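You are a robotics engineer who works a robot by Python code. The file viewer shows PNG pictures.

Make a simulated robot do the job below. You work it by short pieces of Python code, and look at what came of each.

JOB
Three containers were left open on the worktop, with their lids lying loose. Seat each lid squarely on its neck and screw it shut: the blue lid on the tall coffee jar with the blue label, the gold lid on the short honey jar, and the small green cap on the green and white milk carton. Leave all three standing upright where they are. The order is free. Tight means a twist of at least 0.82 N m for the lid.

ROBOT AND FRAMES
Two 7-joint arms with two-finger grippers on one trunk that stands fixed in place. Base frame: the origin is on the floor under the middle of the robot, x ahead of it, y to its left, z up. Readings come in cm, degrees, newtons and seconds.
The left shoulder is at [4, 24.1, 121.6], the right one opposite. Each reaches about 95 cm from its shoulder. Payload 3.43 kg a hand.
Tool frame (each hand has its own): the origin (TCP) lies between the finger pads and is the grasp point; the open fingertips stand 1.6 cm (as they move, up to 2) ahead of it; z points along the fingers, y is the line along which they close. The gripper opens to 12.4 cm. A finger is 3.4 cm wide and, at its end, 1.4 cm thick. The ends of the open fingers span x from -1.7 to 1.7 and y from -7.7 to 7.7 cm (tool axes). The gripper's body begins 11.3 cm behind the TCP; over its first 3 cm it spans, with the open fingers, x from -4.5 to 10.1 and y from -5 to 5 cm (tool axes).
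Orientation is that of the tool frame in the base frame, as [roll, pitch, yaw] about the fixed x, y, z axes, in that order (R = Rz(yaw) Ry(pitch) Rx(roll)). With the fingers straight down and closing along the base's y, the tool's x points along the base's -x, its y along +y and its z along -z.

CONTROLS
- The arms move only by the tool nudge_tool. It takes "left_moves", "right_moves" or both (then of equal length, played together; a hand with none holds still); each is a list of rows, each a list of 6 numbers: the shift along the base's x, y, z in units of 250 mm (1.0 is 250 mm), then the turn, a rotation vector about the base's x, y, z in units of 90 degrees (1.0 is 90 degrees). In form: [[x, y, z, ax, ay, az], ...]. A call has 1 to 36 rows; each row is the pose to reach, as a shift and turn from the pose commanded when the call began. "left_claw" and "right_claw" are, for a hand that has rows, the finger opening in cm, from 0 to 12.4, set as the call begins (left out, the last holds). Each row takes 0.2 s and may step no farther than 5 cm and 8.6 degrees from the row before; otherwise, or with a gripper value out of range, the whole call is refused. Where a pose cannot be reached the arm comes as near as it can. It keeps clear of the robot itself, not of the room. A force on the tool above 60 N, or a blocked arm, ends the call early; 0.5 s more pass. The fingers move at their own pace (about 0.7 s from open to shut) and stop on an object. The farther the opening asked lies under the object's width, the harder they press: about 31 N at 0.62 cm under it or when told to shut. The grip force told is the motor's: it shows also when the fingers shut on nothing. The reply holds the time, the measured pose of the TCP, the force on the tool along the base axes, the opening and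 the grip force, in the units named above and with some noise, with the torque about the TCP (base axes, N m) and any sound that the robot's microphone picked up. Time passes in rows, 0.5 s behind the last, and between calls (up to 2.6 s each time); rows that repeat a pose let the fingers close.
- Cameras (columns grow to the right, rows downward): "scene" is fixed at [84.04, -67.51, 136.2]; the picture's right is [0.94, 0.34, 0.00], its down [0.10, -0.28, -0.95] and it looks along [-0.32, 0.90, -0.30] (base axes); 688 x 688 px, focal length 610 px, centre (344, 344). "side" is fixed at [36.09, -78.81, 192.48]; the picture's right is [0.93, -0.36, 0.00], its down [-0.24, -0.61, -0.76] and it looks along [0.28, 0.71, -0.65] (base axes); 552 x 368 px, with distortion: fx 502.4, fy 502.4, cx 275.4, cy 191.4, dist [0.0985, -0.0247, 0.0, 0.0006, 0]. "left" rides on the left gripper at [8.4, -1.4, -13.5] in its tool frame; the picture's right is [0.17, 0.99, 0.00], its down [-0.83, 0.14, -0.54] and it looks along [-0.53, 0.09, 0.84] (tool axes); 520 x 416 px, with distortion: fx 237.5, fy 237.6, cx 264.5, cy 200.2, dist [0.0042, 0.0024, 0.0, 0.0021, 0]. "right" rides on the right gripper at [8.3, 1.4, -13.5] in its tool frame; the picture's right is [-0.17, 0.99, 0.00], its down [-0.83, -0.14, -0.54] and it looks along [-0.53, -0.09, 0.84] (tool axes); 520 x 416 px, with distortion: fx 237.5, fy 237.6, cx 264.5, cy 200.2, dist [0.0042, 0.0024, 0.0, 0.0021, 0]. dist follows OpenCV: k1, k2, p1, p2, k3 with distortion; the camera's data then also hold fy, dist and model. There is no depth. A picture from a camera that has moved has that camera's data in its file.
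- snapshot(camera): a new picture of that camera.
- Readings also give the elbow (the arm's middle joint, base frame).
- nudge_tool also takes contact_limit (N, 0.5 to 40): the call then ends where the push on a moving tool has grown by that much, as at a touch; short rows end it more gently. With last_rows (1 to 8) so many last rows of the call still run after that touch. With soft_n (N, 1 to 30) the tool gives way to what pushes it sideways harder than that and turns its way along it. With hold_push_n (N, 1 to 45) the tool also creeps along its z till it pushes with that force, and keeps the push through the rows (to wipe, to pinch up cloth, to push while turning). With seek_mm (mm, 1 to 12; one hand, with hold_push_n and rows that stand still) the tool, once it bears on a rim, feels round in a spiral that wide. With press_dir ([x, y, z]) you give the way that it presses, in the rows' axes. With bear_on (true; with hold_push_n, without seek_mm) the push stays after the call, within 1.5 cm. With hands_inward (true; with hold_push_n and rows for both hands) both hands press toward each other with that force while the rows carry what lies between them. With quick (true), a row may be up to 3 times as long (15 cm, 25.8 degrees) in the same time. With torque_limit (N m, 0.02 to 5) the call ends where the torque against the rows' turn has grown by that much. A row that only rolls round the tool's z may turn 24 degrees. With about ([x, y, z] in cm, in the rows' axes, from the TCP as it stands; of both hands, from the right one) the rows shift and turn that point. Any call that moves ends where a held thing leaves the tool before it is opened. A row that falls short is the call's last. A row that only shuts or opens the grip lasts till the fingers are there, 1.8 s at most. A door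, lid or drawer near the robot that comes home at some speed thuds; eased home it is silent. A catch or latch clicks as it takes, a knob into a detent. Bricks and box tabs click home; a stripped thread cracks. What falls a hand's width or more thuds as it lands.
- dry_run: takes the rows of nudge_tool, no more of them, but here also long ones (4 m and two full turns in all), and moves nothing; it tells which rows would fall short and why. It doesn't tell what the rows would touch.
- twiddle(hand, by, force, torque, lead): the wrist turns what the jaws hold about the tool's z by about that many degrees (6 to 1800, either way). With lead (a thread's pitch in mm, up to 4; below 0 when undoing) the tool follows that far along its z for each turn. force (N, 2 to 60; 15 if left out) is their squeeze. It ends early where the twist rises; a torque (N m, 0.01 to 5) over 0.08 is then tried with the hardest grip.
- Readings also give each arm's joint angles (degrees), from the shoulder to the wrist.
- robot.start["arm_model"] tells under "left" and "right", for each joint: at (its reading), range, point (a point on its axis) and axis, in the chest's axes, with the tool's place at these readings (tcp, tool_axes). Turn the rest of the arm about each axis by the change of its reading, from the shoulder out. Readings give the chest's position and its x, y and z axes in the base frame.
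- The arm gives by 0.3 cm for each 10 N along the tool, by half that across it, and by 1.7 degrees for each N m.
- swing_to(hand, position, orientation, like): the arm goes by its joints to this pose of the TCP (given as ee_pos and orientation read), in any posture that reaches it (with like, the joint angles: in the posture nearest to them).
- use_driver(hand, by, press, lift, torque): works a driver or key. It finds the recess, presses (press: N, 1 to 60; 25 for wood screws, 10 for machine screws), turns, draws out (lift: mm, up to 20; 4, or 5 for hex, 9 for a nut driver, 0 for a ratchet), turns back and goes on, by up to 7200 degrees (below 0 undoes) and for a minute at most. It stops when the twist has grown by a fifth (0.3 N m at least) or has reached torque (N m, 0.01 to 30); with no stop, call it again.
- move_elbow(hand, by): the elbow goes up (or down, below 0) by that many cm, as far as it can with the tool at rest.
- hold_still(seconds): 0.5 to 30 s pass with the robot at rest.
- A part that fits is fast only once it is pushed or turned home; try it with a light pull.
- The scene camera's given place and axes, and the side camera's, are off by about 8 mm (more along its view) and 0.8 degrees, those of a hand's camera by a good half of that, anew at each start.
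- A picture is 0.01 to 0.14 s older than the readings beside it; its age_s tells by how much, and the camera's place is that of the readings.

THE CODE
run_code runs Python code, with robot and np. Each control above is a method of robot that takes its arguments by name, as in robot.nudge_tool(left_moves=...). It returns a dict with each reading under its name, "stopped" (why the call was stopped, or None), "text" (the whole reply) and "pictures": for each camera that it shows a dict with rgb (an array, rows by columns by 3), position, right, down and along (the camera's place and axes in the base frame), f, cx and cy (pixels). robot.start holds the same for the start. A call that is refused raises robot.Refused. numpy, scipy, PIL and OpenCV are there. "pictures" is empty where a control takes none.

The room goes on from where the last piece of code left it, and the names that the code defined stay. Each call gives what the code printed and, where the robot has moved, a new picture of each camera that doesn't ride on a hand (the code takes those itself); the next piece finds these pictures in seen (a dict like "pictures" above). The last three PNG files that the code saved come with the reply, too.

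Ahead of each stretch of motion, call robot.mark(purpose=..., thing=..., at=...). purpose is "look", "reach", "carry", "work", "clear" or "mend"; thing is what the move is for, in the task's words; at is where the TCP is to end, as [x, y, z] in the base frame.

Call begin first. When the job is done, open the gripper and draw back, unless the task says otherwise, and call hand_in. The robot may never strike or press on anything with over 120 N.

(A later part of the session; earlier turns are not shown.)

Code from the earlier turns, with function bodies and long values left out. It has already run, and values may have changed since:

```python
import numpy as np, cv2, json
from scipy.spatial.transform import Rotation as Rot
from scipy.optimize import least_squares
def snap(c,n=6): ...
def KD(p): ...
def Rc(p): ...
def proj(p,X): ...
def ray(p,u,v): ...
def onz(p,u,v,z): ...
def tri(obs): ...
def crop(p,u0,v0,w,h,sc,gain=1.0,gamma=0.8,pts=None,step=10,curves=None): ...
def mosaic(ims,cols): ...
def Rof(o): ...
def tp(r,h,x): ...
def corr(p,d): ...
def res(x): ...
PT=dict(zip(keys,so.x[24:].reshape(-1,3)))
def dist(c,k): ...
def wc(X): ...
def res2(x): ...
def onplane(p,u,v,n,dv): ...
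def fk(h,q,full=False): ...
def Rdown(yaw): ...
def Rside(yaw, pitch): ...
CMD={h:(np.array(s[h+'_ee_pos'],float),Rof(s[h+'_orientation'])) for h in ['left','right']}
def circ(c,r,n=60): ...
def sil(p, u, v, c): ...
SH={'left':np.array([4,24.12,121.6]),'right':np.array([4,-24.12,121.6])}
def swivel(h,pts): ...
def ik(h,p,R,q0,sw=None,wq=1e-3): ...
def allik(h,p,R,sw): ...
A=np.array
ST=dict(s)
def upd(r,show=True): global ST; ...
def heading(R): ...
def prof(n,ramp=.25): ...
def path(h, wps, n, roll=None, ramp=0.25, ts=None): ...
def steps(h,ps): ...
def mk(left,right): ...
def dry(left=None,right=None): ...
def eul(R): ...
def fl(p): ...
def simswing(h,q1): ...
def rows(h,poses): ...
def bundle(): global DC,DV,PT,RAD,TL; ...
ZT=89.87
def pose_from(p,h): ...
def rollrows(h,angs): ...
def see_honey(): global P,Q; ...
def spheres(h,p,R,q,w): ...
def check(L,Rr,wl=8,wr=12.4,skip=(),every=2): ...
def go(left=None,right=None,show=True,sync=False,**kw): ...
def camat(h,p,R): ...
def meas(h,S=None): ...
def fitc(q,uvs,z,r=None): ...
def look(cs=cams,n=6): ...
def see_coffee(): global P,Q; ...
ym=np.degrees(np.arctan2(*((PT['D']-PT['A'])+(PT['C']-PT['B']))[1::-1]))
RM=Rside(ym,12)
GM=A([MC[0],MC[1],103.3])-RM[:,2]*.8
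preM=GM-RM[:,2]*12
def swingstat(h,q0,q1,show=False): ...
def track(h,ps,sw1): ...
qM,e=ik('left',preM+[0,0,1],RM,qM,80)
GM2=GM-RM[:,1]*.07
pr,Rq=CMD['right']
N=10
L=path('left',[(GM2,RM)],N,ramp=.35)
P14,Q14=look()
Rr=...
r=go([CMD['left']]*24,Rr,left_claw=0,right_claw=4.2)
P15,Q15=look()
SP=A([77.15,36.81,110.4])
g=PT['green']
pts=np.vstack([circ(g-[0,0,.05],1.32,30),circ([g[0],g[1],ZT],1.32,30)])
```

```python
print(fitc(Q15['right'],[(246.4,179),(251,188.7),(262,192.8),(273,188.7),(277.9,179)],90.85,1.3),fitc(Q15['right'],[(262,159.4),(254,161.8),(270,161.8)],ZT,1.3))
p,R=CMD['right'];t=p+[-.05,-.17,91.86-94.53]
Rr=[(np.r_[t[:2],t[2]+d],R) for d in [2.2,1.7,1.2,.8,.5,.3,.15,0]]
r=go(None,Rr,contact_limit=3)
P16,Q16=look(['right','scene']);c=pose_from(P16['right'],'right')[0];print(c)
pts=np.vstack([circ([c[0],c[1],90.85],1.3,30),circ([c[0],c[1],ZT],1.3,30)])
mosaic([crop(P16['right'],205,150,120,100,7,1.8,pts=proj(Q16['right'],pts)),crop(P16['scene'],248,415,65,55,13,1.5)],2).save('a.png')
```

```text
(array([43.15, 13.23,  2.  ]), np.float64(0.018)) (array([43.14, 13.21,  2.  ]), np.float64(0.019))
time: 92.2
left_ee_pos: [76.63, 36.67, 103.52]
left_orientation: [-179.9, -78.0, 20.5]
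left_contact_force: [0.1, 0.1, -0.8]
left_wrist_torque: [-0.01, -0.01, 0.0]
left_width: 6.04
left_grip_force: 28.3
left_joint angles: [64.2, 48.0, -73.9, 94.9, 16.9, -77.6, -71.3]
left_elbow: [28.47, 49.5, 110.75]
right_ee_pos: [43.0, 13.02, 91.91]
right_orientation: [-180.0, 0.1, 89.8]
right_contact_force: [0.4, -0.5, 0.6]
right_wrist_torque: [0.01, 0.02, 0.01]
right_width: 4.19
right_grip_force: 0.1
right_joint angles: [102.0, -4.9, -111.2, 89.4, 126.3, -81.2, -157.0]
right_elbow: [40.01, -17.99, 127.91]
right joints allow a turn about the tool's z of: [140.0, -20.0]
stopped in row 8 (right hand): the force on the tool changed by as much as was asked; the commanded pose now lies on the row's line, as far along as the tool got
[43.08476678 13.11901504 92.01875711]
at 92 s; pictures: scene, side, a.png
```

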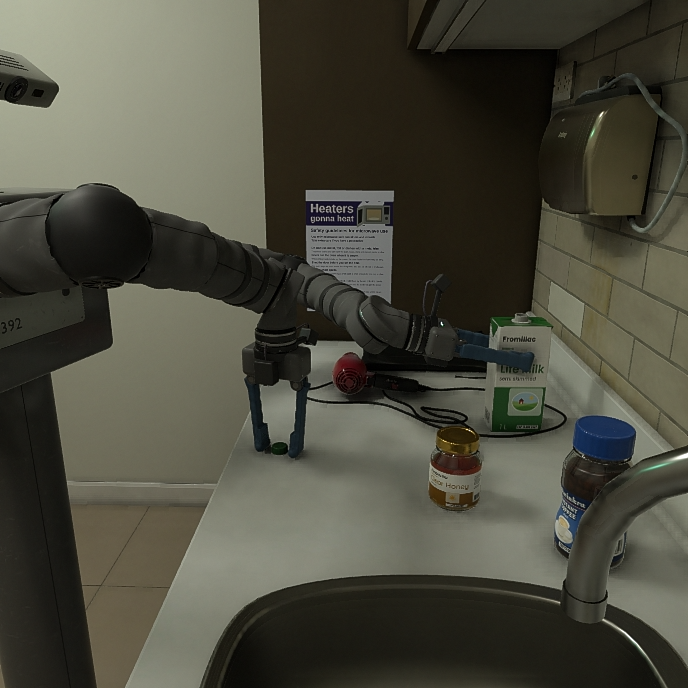

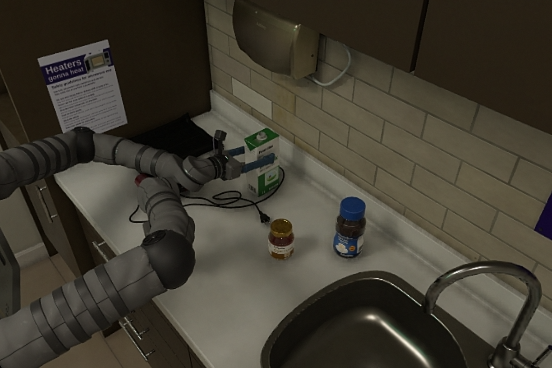

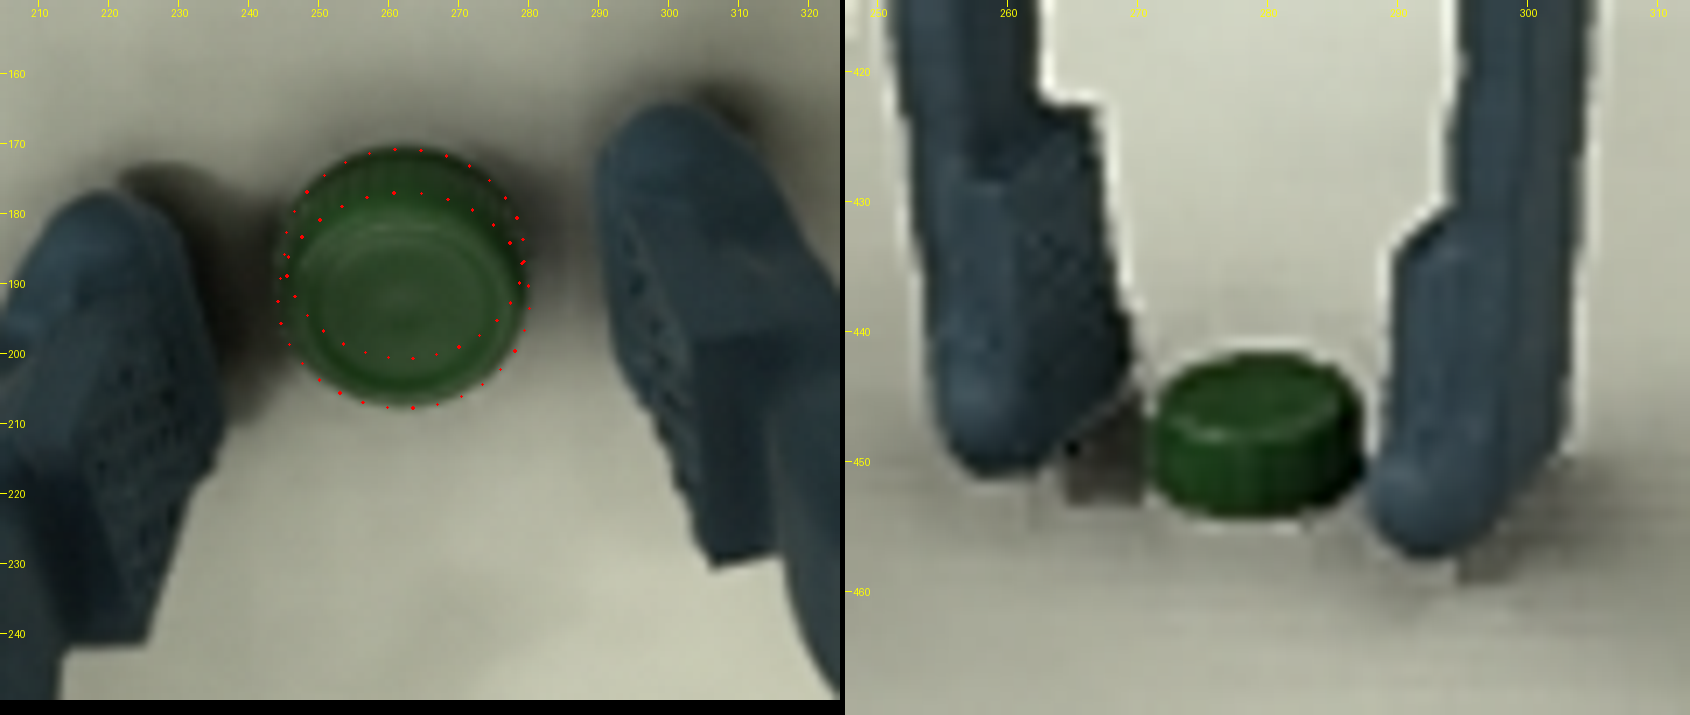

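```python
r=go(None,[CMD['right']],right_claw=0,show=False);print(r['right_width'],r['right_grip_force'],r['right_ee_pos'],r['right_mean force'])
P17,Q17=look(['right','scene']);c=pose_from(P17['right'],'right')[0];print(c)
mosaic([crop(P17['right'],205,150,120,100,7,1.8,pts=proj(Q16['right'],pts)),crop(P17['scene'],248,415,65,55,13,1.5)],2).save('a.png')
WM=A([57.5,15.0,110.4]);YW=4
pl,Rl=CMD['left'];pr,Rq=CMD['right']
Rz=Rot.from_euler('z',YW-ym,degrees=True).as_matrix();Rw=Rz@Rl;pw=WM-Rz@(SP-pl)
N=26
L=path('left',[(pl+[-.4,-.2,2.8],Rl),(A([64.5,27,pl[2]+3.4]),Rside(12,12)),(pw+[.3,.8,2],Rw),(pw+[0,0,.5],Rw)],N,ramp=.3,ts=[0,.15,.52,.9,1])
Rr=path('right',[(pr+[.5,-2.5,5],Rq),(A([51,-1.5,108]),Rdown(80)),(A([57,5,117]),Rdown(74)),(WM+[0,0,4.3],Rdown(72))],N,ramp=.2)
dry(L,Rr);check(L,Rr,wl=6,wr=2.6,skip=[('left','milk')])
print([(tuple(a[0].round(0).tolist()),tuple(b[0].round(0).tolist())) for a,b in zip(L,Rr)][12::2])
dry(L+[L[-1]]*10,Rr+[(WM+[0,0,1.2],Rdown(72-30*i)) for i in range(1,11)])
```

```text
2.68 30.7 [42.99, 13.02, 91.9] [0.24, -0.02, 0.09]
[43.08184792 13.11926025 92.00890816]
left 26 (np.float64(2.88), np.float64(1.68))
right 26 (np.float64(2.68), np.float64(1.55))
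every row is in reach
0 arms 4.4 {} low [101.2, 89.8] [ 17. -77. -72.] [ 126.  -81. -157.]
2 arms 4.5 {} low [101.9, 91.7] [ 18. -77. -72.] [ 128.  -83. -157.]
4 arms 5.2 {} low [103.1, 94.9] [ 20. -78. -73.] [ 131.  -85. -157.]
6 arms 6.9 {} low [104.0, 97.9] [ 21. -80. -73.] [ 134.  -88. -158.]
8 arms 8.3 {} low [104.2, 100.4] [ 22. -84. -71.] [ 137.  -90. -159.]
10 arms 10.8 {} low [104.4, 102.8] [ 24. -90. -69.] [ 140.  -92. -161.]
12 arms 14.3 {} low [104.5, 105.3] [ 25. -96. -66.] [ 144.  -96. -161.]
14 arms 14.2 {} low [104.4, 108.9] [  26. -101.  -63.] [ 149. -101. -161.]
16 arms 11.2 {} low [104.1, 112.8] [  27. -107.  -60.] [ 155. -109. -160.]
18 arms 8.9 {} low [103.5, 114.7] [  28. -112.  -56.] [ 158. -114. -159.]
20 arms 7.2 {} low [103.0, 114.4] [  28. -115.  -54.] [ 158. -117. -158.]
22 arms 7.1 {} low [102.2, 113.4] [  28. -116.  -53.] [ 158. -118. -158.]
24 arms 6.8 {} low [101.6, 112.5] [  27. -116.  -52.] [ 158. -119. -158.]
25 arms 6.8 {} low [101.6, 112.4] [  27. -116.  -52.] [ 158. -119. -159.]
[((65.0, 28.0, 107.0), (51.0, -1.0, 108.0)), ((62.0, 24.0, 107.0), (53.0, -1.0, 111.0)), ((60.0, 20.0, 107.0), (56.0, 2.0, 115.0)), ((58.0, 17.0, 106.0), (57.0, 5.0, 117.0)), ((57.0, 16.0, 105.0), (57.0, 9.0, 117.0)), ((57.0, 15.0, 105.0), (57.0, 13.0, 116.0)), ((57.0, 15.0, 104.0), (57.0, 15.0, 115.0))]
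left 36 (np.float64(2.88), np.float64(1.68))
right 36 (np.float64(3.1), np.float64(30.0))
every row is in reach
at 93 s; pictures: scene, side, a.png
```

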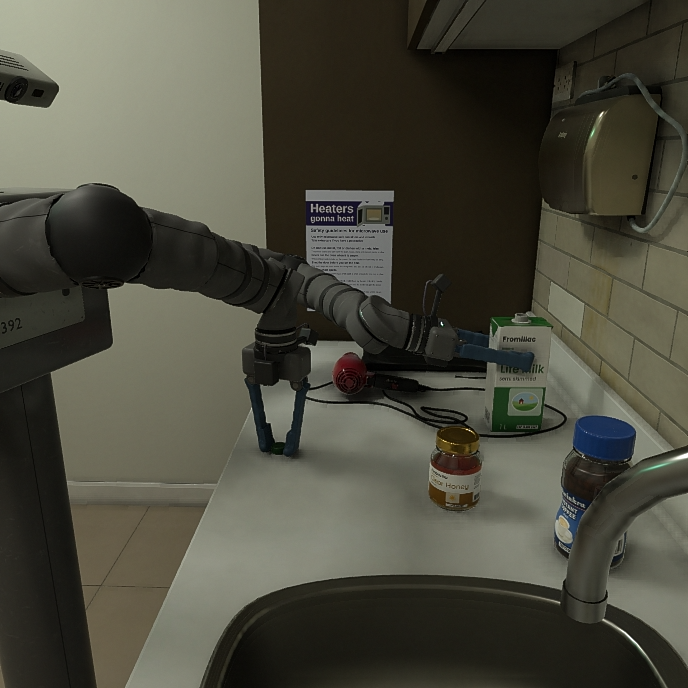

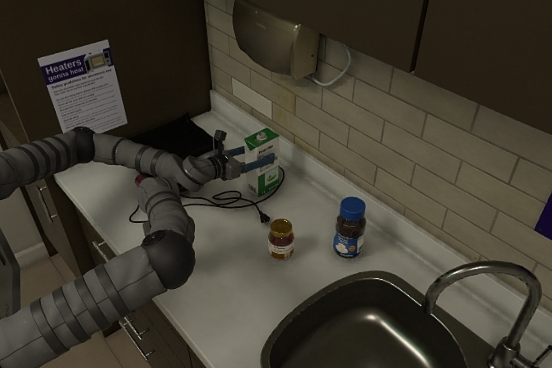

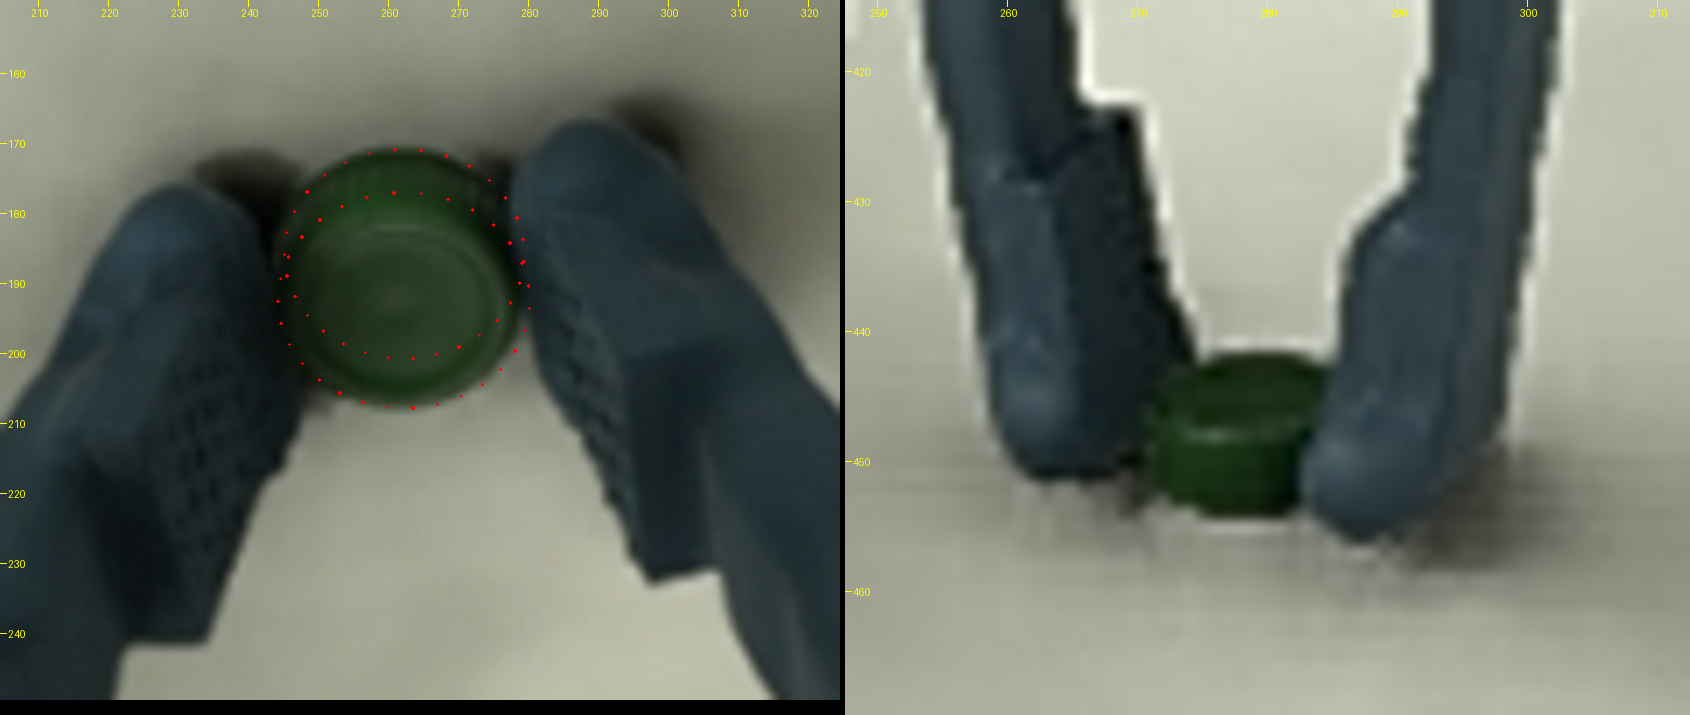

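```python
robot.mark(purpose='carry',thing='milk carton and green cap',at=fl(pw))
r=go(L,Rr)
if not r['stopped']:
    p,R=CMD['right'];pl,Rl=CMD['left'];ds=[.15,.3,.45,.6,.75,.9,1.05]
    r=go([(pl-[0,0,d],Rl) for d in ds],[(p-[0,0,d*.9],R) for d in ds],contact_limit=13)
P18,Q18=look();S18=ST
for h in SH: print(h,pose_from(P18[h],h)[0],np.round(eul(pose_from(P18[h],h)[1]),2))
c=pose_from(P18['right'],'right')[0]
pts=np.vstack([circ(WM,1.08,30),circ(np.r_[WM[:2],c[2]-2.0],1.3,30)])
crop(P18['left'],220,10,150,150,7,1.5,pts=proj(Q18['left'],pts)).save('a.png')
u,v=proj(Q18['scene'],WM)[0].astype(int)
mosaic([crop(P18['scene'],u-32,v-38,64,64,13,1.5,pts=proj(Q18['scene'],pts)),crop(P18['right'],215,130,100,100,8,1.5,pts=proj(Q18['right'],pts))],2).save('b.png')
```

```text
time: 99.0
left_ee_pos: [56.96, 14.73, 104.07]
left_orientation: [179.7, -77.9, 4.2]
left_contact_force: [0.3, -0.1, -9.4]
left_wrist_torque: [0.01, 0.07, 0.0]
left_width: 6.04
left_grip_force: 28.4
left_joint angles: [53.3, 41.0, -75.5, 133.7, 21.9, -113.6, -62.7]
left_elbow: [28.13, 45.95, 104.46]
right_ee_pos: [57.49, 15.07, 114.74]
right_orientation: [-179.7, 0.1, 71.9]
right_contact_force: [0.0, 0.3, -0.4]
right_wrist_torque: [0.01, 0.06, 0.03]
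right_width: 2.68
right_grip_force: 31.2
right_joint angles: [104.6, -19.3, -79.0, 33.4, 141.7, -132.8, -148.7]
right_elbow: [36.28, -9.12, 130.5]
left joints allow a turn about the tool's z of: [170.0, -220.0]
right joints allow a turn about the tool's z of: [330.0, -40.0]
time: 101.2
left_ee_pos: [56.94, 14.86, 103.55]
left_orientation: [-179.7, -78.1, 3.8]
left_contact_force: [0.4, 0.5, -3.6]
left_wrist_torque: [0.06, 0.0, -0.02]
left_width: 6.04
left_grip_force: 29.0
left_joint angles: [52.9, 41.1, -76.1, 133.3, 20.7, -112.9, -62.6]
left_elbow: [28.05, 45.86, 104.51]
right_ee_pos: [57.44, 15.08, 113.76]
right_orientation: [-179.7, 0.1, 72.0]
right_contact_force: [-0.9, 0.8, -0.8]
right_wrist_torque: [0.0, 0.0, -0.02]
right_width: 2.68
right_grip_force: 30.8
right_joint angles: [103.5, -18.1, -79.1, 36.0, 140.7, -131.7, -148.1]
right_elbow: [37.1, -9.83, 129.93]
left joints allow a turn about the tool's z of: [170.0, -220.0]
right joints allow a turn about the tool's z of: [330.0, -40.0]
stopped in row 7 (left hand): the force on the tool changed by as much as was asked; the commanded pose now lies on the row's line, as far along as the tool got
left [ 57.0193979   14.74037429 103.69997405] [-179.38  -78.06    3.18]
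right [ 57.60617141  15.12372508 113.88291007] [-1.7957e+02  9.0000e-02  7.1980e+01]
at 101 s; pictures: scene, side, a.png, b.png
```

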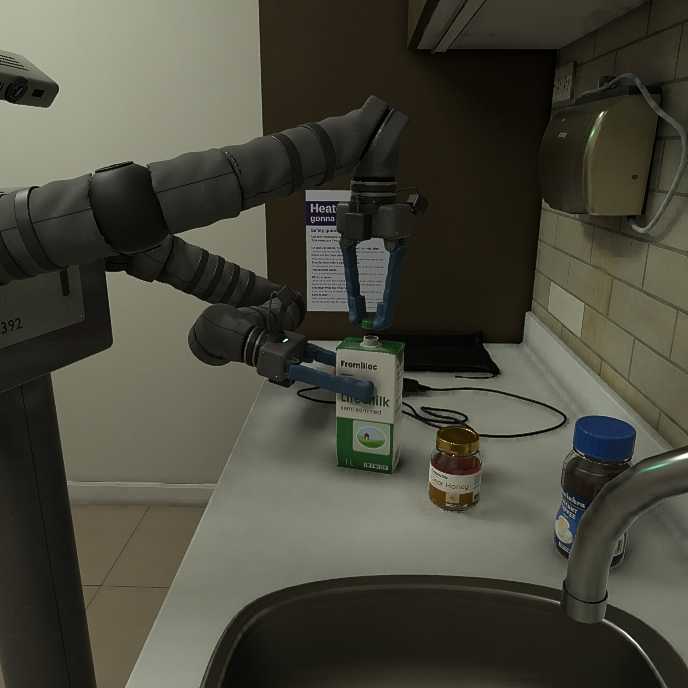

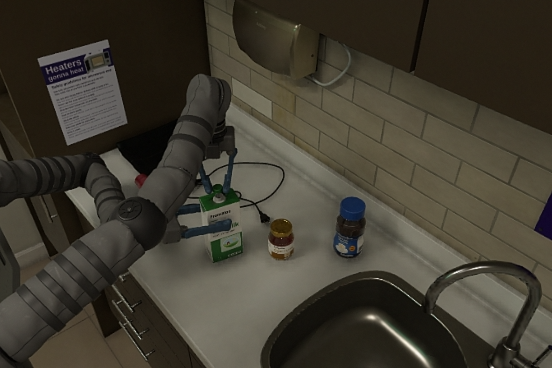

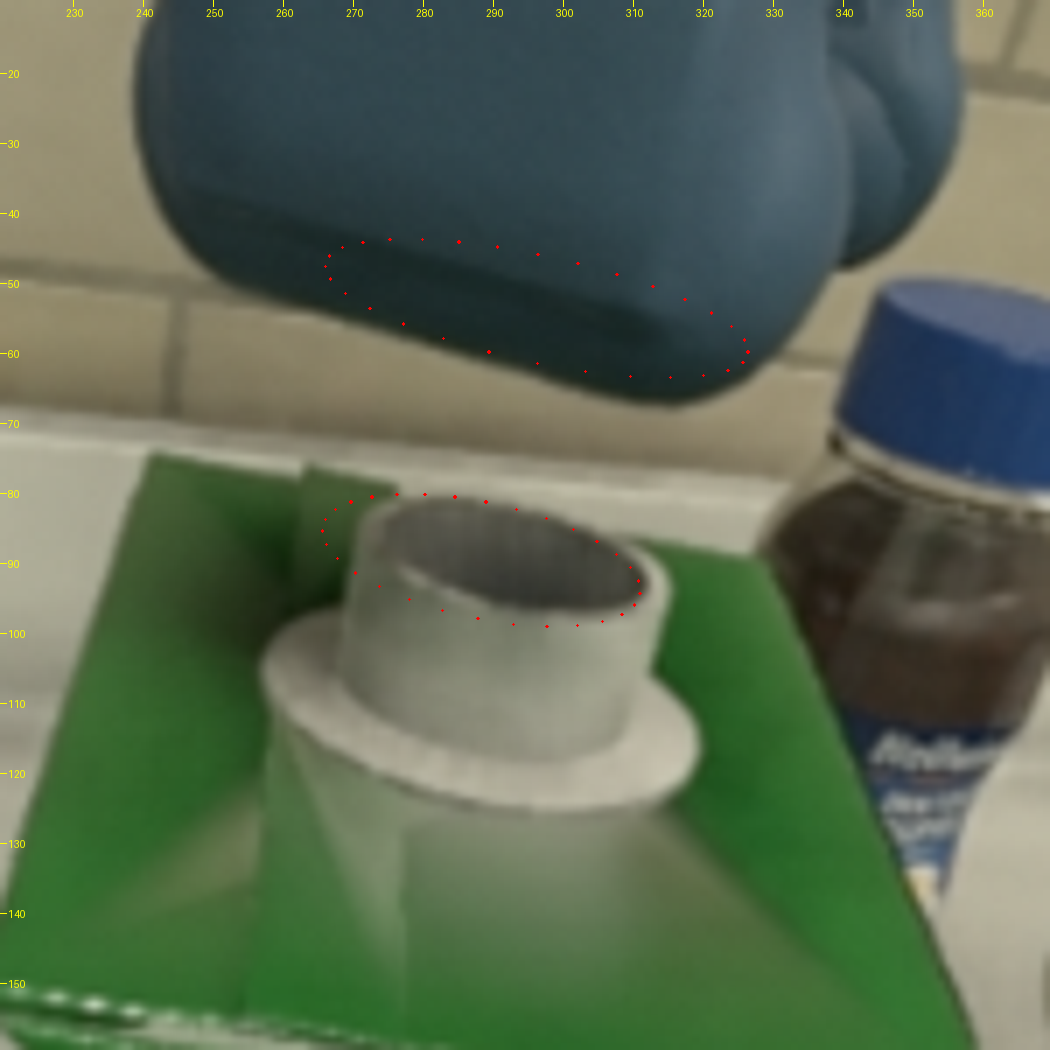

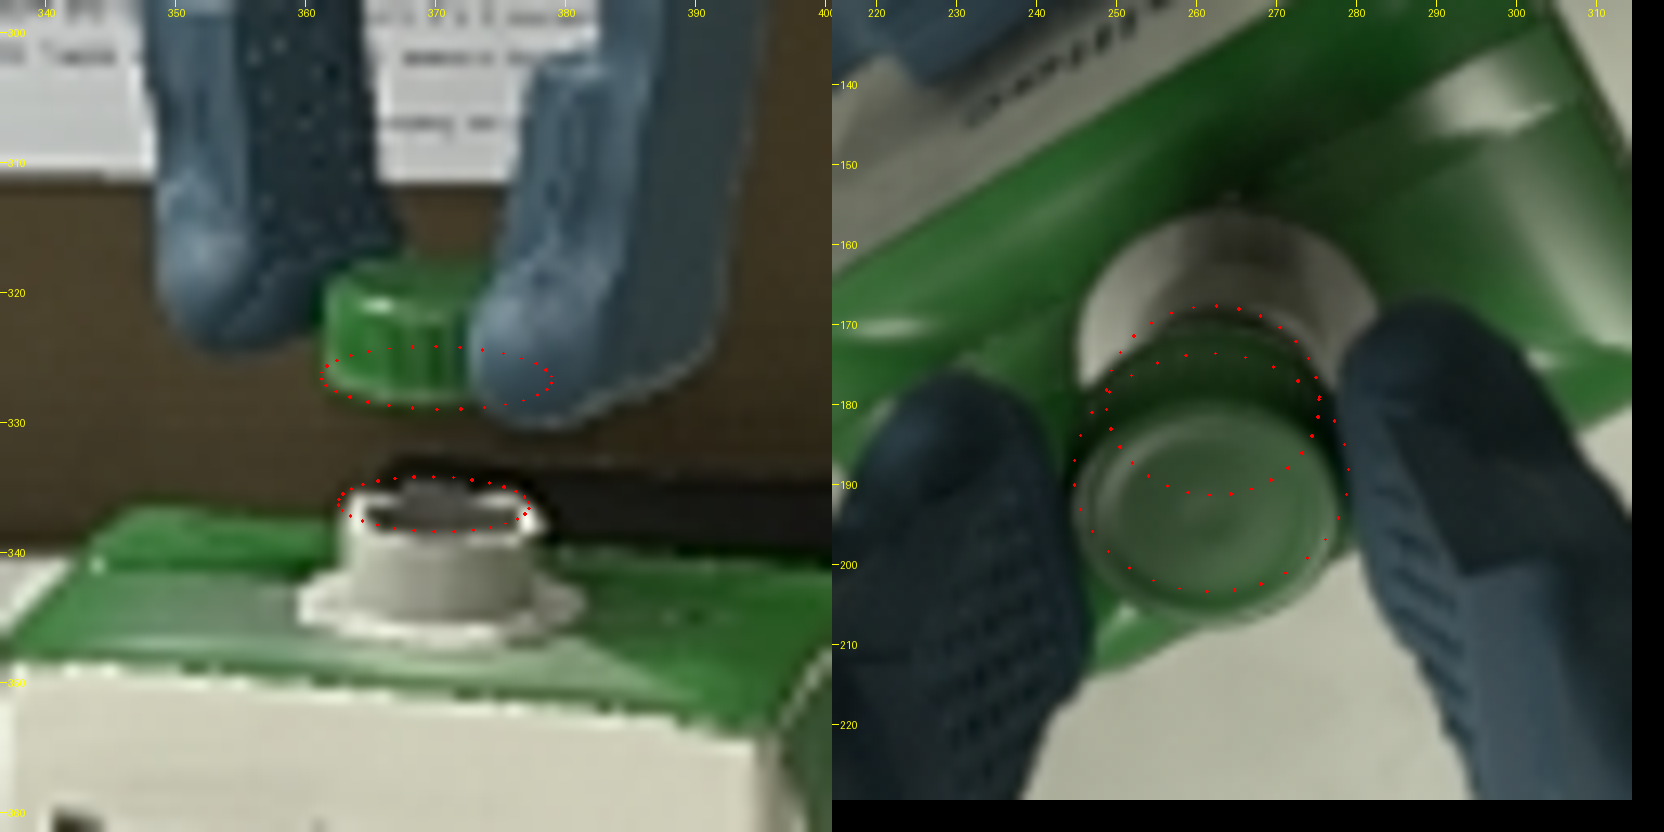

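```python
sp,e=tri([(Q18['left'],292.6,89.4),(Q18['scene'],370.2,336.5)]);print('spout',sp.round(2),e)
print('rim left',fitc(Q18['left'],[(270.5,86.5),(284,80.5),(300,83.3),(315.2,94),(301,98.8)],110.38))
for z in [109.35,109.45,109.55]:
    f,_=fitc(Q18['left'],[(256.7,105),(266,116),(297,125),(314,122.3),(319.5,115.5),(265,96.6)],z);print(z,'flange left',f,_)
    print('   flange right',fitc(Q18['right'],[(245,172),(249,161.7),(256,156.8),(272,156.8),(279,162),(282.6,168.5)],z,f[2]))
c,Rc_=pose_from(P18['right'],'right')
def segd(o,d,a,b):
    t=np.linspace(0,1,41)[:,None];X=a+(b-a)*t-o;return np.linalg.norm(np.cross(X,d),axis=1).min()
SI=[('left',-1,uv) for uv in [(238.5,24),(244.5,43.5),(285,59.3),(315,67.5),(330,60.5),(341,33)]]+[('left',1,uv) for uv in [(357,22),(351,41),(341,48)]]+[('scene',-1,(348.4,319)),('scene',-1,(354.5,324.7)),('scene',1,(372.6,324.5)),('scene',1,(378.5,330.5)),('scene',1,(391.8,321.5))]
def f(x): return [(segd(Q18[k]['position'],ray(Q18[k],*uv),x[:3]+Rc_@[-x[4],sg*x[5],1.31],x[:3]+Rc_@[x[4],sg*x[5],1.31])-x[3])*(1 if k=='left' else .5) for k,sg,uv in SI]+[.3*(x[3]-.7),.3*(x[4]-1),.3*(x[5]-2.03)]
so=least_squares(f,np.r_[c,.7,1,2.03]);print('tcp by fingers',so.x.round(2),so.fun.round(2),'cap',(so.x[:3]+Rc_@[0,0,1.8]).round(2))
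print('cap by own cam',fitc(Q18['right'],[(244.5,193),(249,203.3),(261,207.8),(273,203.5),(277.8,193)],c[2]-1.05),onz(Q18['right'],261,194,c[2]-.9).round(2),(c+Rc_@[0,0,1.8]).round(2))
```

```text
spout [ 57.6   14.81 110.41] [array([-0.1, -0.5]), array([-0.1,  0.1])]
rim left (array([57.65, 14.78,  1.07]), np.float64(0.012))
109.35 flange left [57.81 14.78  1.62] 0.015
   flange right (array([57.67, 14.99,  2.  ]), np.float64(0.015))
109.45 flange left [57.57 14.79  1.59] 0.015
   flange right (array([57.7 , 15.06,  2.  ]), np.float64(0.012))
109.55 flange left [57.33 14.81  1.56] 0.015
   flange right (array([57.74, 15.13,  2.  ]), np.float64(0.027))
tcp by fingers [ 57.53  14.86 114.11   0.76   1.01   2.14] [-0.01 -0.   -0.02 -0.   -0.01  0.01 -0.03  0.    0.02  0.04 -0.    0.01
  0.03  0.03  0.02  0.    0.03] cap [ 57.52  14.86 112.31]
cap by own cam (array([57.53, 15.15,  1.2 ]), np.float64(0.006)) [ 57.57  15.24 112.98] [ 57.59  15.13 112.08]
at 101 s; pictures: none, as the robot has not moved
```

```python
p,R=CMD['right'];WM=A([57.6,14.8,110.4])
robot.mark(purpose='carry',thing='green cap',at=fl(p-[0,0,2.2]))
Rr=[(p+[.07,-.13,-d],Rdown(72)) for d in [.4,.85,1.2,1.4,1.55,1.7,1.85,2.0,2.15,2.3,2.45,2.6,2.75]]
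r=go(None,Rr,contact_limit=4)
def see_milk():
    global P,Q
    P,Q=look();c=pose_from(P['right'],'right')[0];print('tcp',c,'left',np.round(eul(pose_from(P['left'],'left')[1]),1))
    pts=circ(np.r_[WM[:2],c[2]-1.95],1.32,30);u,v=proj(Q['scene'],WM)[0].astype(int)
    mosaic([crop(P['left'],225,35,130,120,5,1.8,pts=proj(Q['left'],pts)),crop(P['right'],215,140,100,100,6,1.8),crop(P['scene'],u-30,v-30,60,60,10,1.5,pts=proj(Q['scene'],pts))],2).save('a.png')
see_milk()
```

```text
time: 103.5
left_ee_pos: [56.92, 14.86, 103.56]
left_orientation: [-179.6, -78.0, 3.8]
left_contact_force: [1.5, 0.7, -3.8]
left_wrist_torque: [0.08, -0.01, -0.01]
left_width: 6.04
left_grip_force: 28.1
left_joint angles: [52.9, 41.1, -76.1, 133.3, 20.7, -112.9, -62.6]
left_elbow: [28.05, 45.86, 104.51]
right_ee_pos: [57.59, 14.98, 112.23]
right_orientation: [179.9, -0.2, 72.0]
right_contact_force: [0.3, -0.9, 0.2]
right_wrist_torque: [-0.04, 0.02, -0.02]
right_width: 2.68
right_grip_force: 31.1
right_joint angles: [101.6, -16.8, -79.1, 39.1, 138.0, -129.5, -148.2]
right_elbow: [37.18, -10.4, 129.11]
right joints allow a turn about the tool's z of: [330.0, -40.0]
stopped in row 9 (right hand): the force on the tool changed by as much as was asked; the commanded pose now lies on the row's line, as far along as the tool got
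tcp [ 57.75621897  14.96585154 112.34135022] left [-179.3  -78.1    3.1]
at 104 s; pictures: scene, side, a.png
```

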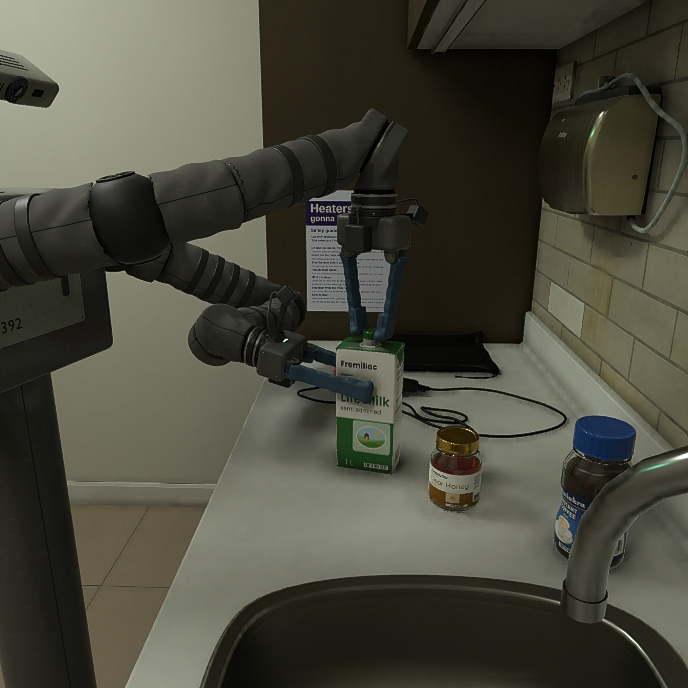

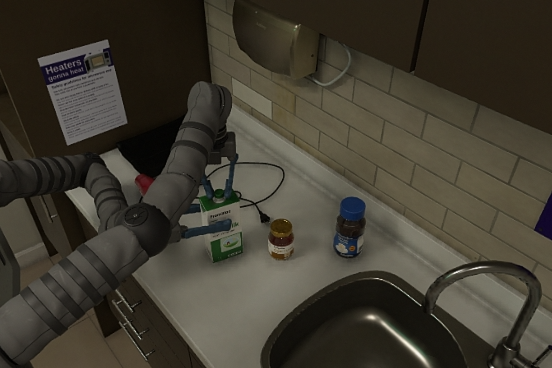

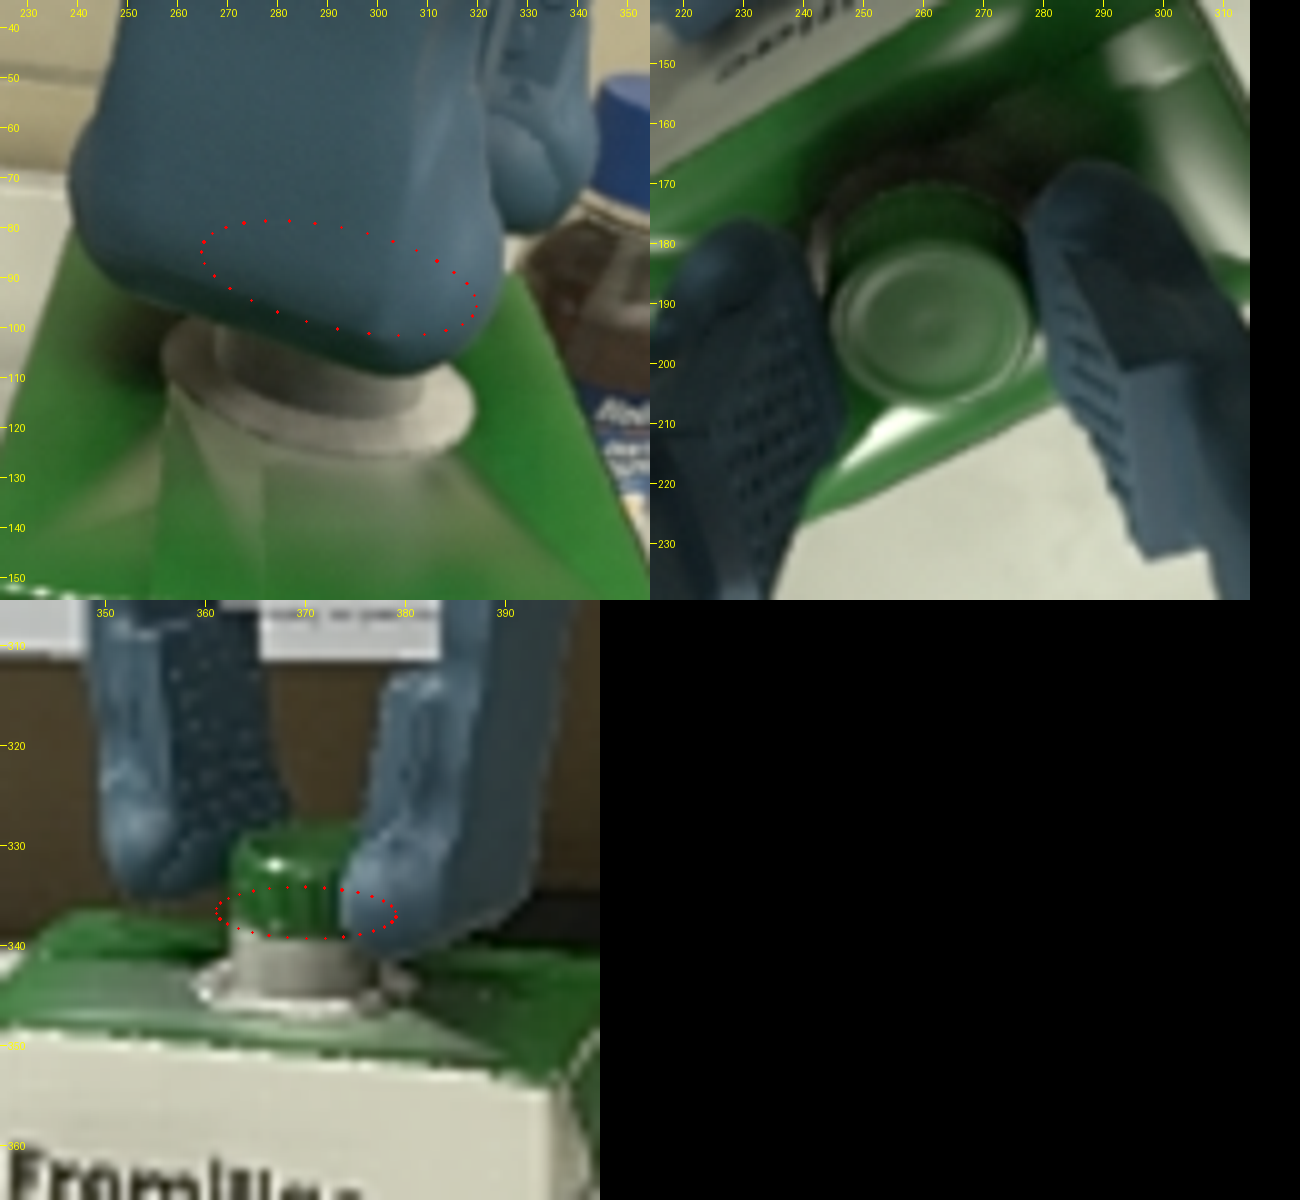

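```python
P,Q=look(n=12)
mosaic([crop(P['left'],230,45,120,90,7,1.8),crop(P['right'],232,155,60,60,12,3.5),crop(P['scene'],345,315,50,40,16,1.5)],2).save('a.png')
```

```text
at 104 s; pictures: a.png
```

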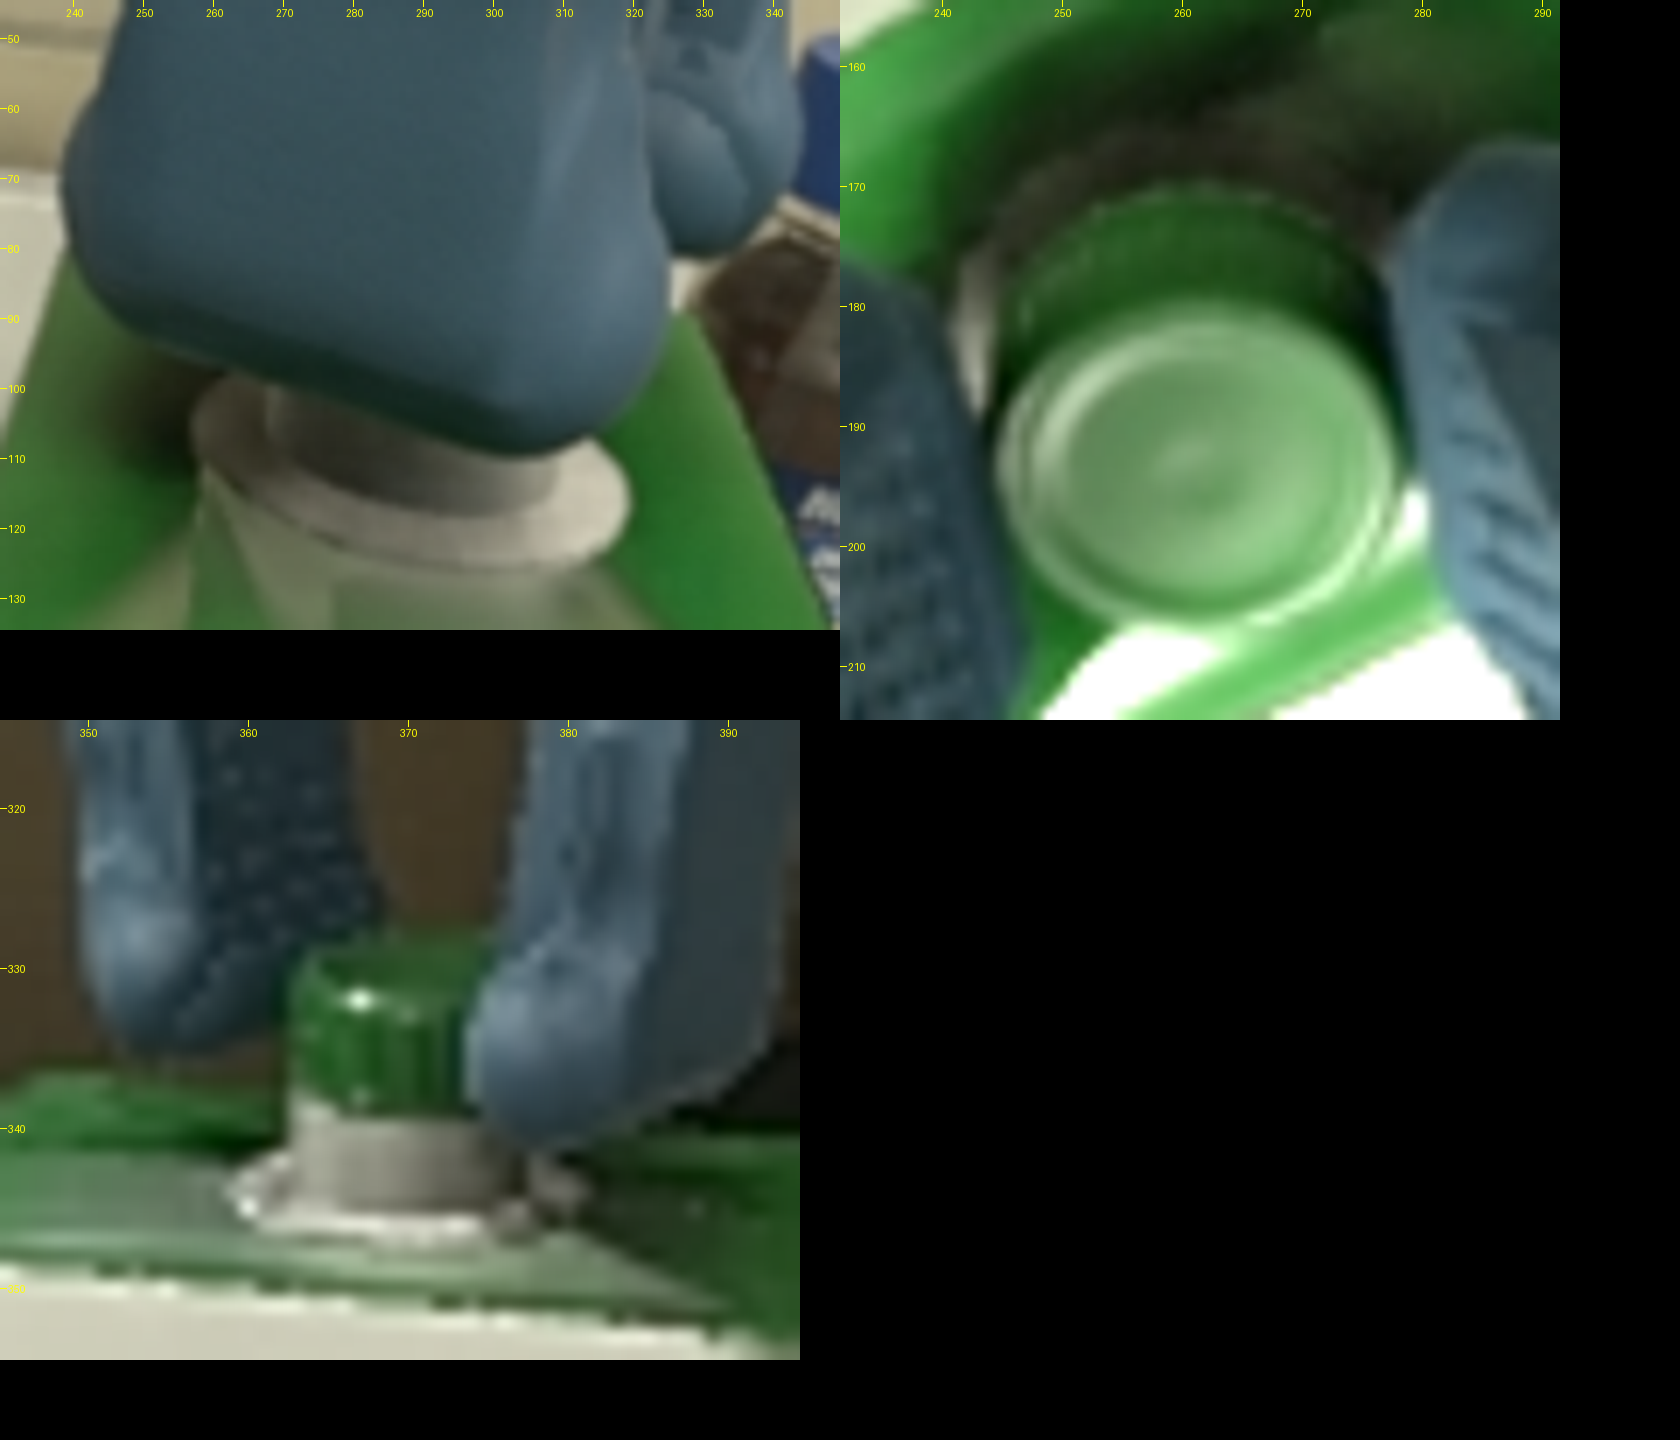

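```python
c,Rc_=pose_from(P['right'],'right')
SI=[('left',-1,uv) for uv in [(237.8,71),(243,86.5),(275,101),(304,109.9),(319,102.5),(325.2,84)]]+[('left',1,uv) for uv in [(344.2,62),(339,76.5),(329,81.5)]]+[('scene',-1,(349.4,329)),('scene',-1,(355.5,335.3)),('scene',1,(373.4,335.5)),('scene',1,(379.3,341.3)),('scene',1,(392.7,332))]
def f(x): return [(segd(Q[k]['position'],ray(Q[k],*uv),x[:3]+Rc_@[-x[4],sg*x[5],1.31],x[:3]+Rc_@[x[4],sg*x[5],1.31])-x[3])*(1 if k=='left' else .5) for k,sg,uv in SI]+[.3*(x[3]-.7),.3*(x[4]-1),.3*(x[5]-2.03)]
so=least_squares(f,np.r_[c,.7,1,2.03]);print('tcp by fingers',so.x.round(2),so.fun.round(2),'cap',(so.x[:3]+Rc_@[0,0,1.8]).round(2))
print('flange left',fitc(Q['left'],[(256.7,105.5),(266,116.7),(297,125.8),(314,123),(319.5,116)],109.45))
for z in [109.25,109.35,109.45]: print(z,'flange right',fitc(Q['right'],[(240.6,181),(245,171),(252,166.3),(260,164.6),(270,166.5)],z,1.59))
print('cap top',fitc(Q['right'],[(244.4,193),(249,203.3),(261,207.5),(273,203),(277.7,193),(261,179.5)],c[2]-.95),onz(Q['right'],261,194,c[2]-.88).round(2))
print('cap bottom',fitc(Q['right'],[(244.8,181),(250,173),(261,169.3),(272,173)],c[2]-2,1.3))
print('scene: cap edge',sil(Q['scene'],362.4,335,WM),'spout edges',sil(Q['scene'],362.5,340.5,WM),sil(Q['scene'],377.3,342.5,WM),'flange',sil(Q['scene'],358.6,344,WM),sil(Q['scene'],381.4,344,WM))
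```

```text
tcp by fingers [ 57.72  14.79 112.57   0.77   1.     2.14] [ 0.   -0.02 -0.02 -0.01 -0.01 -0.02 -0.02  0.02  0.    0.05  0.    0.02
  0.04  0.03  0.02 -0.    0.03] cap [ 57.72  14.8  110.77]
flange left (array([57.49, 14.78,  1.58]), np.float64(0.018))
109.25 flange right (array([57.55, 14.85,  2.  ]), np.float64(0.011))
109.35 flange right (array([57.57, 14.88,  2.  ]), np.float64(0.008))
109.45 flange right (array([57.6 , 14.92,  2.  ]), np.float64(0.006))
cap top (array([57.71, 15.06,  1.18]), np.float64(0.02)) [ 57.73  15.09 111.46]
cap bottom (array([57.79, 15.16,  2.  ]), np.float64(0.02))
scene: cap edge (1.13, 110.6) spout edges (1.1, 109.8) (1.07, 109.5) flange (1.67, 109.3) (1.68, 109.3)
at 104 s; pictures: none, as the robot has not moved
```

```python
p,R=CMD['right']
r=go(None,[(p+[-.16,-.12,.04],R)],show=False);print(r['right_ee_pos'],r['right_contact_force'],r['left_contact_force'])
P,Q=look(n=10);print(pose_from(P['right'],'right')[0])
mosaic([crop(P['left'],230,45,120,90,6,1.8),crop(P['right'],232,155,60,54,10,3.5),crop(P['scene'],345,320,45,33,16,1.5)],2).save('a.png')
```

```text
[57.46, 14.93, 112.36] [0.8, -1.0, -0.7] [1.5, 2.0, -4.0]
[ 57.66625187  14.891393   112.40479251]
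at 104 s; pictures: scene, side, a.png
```

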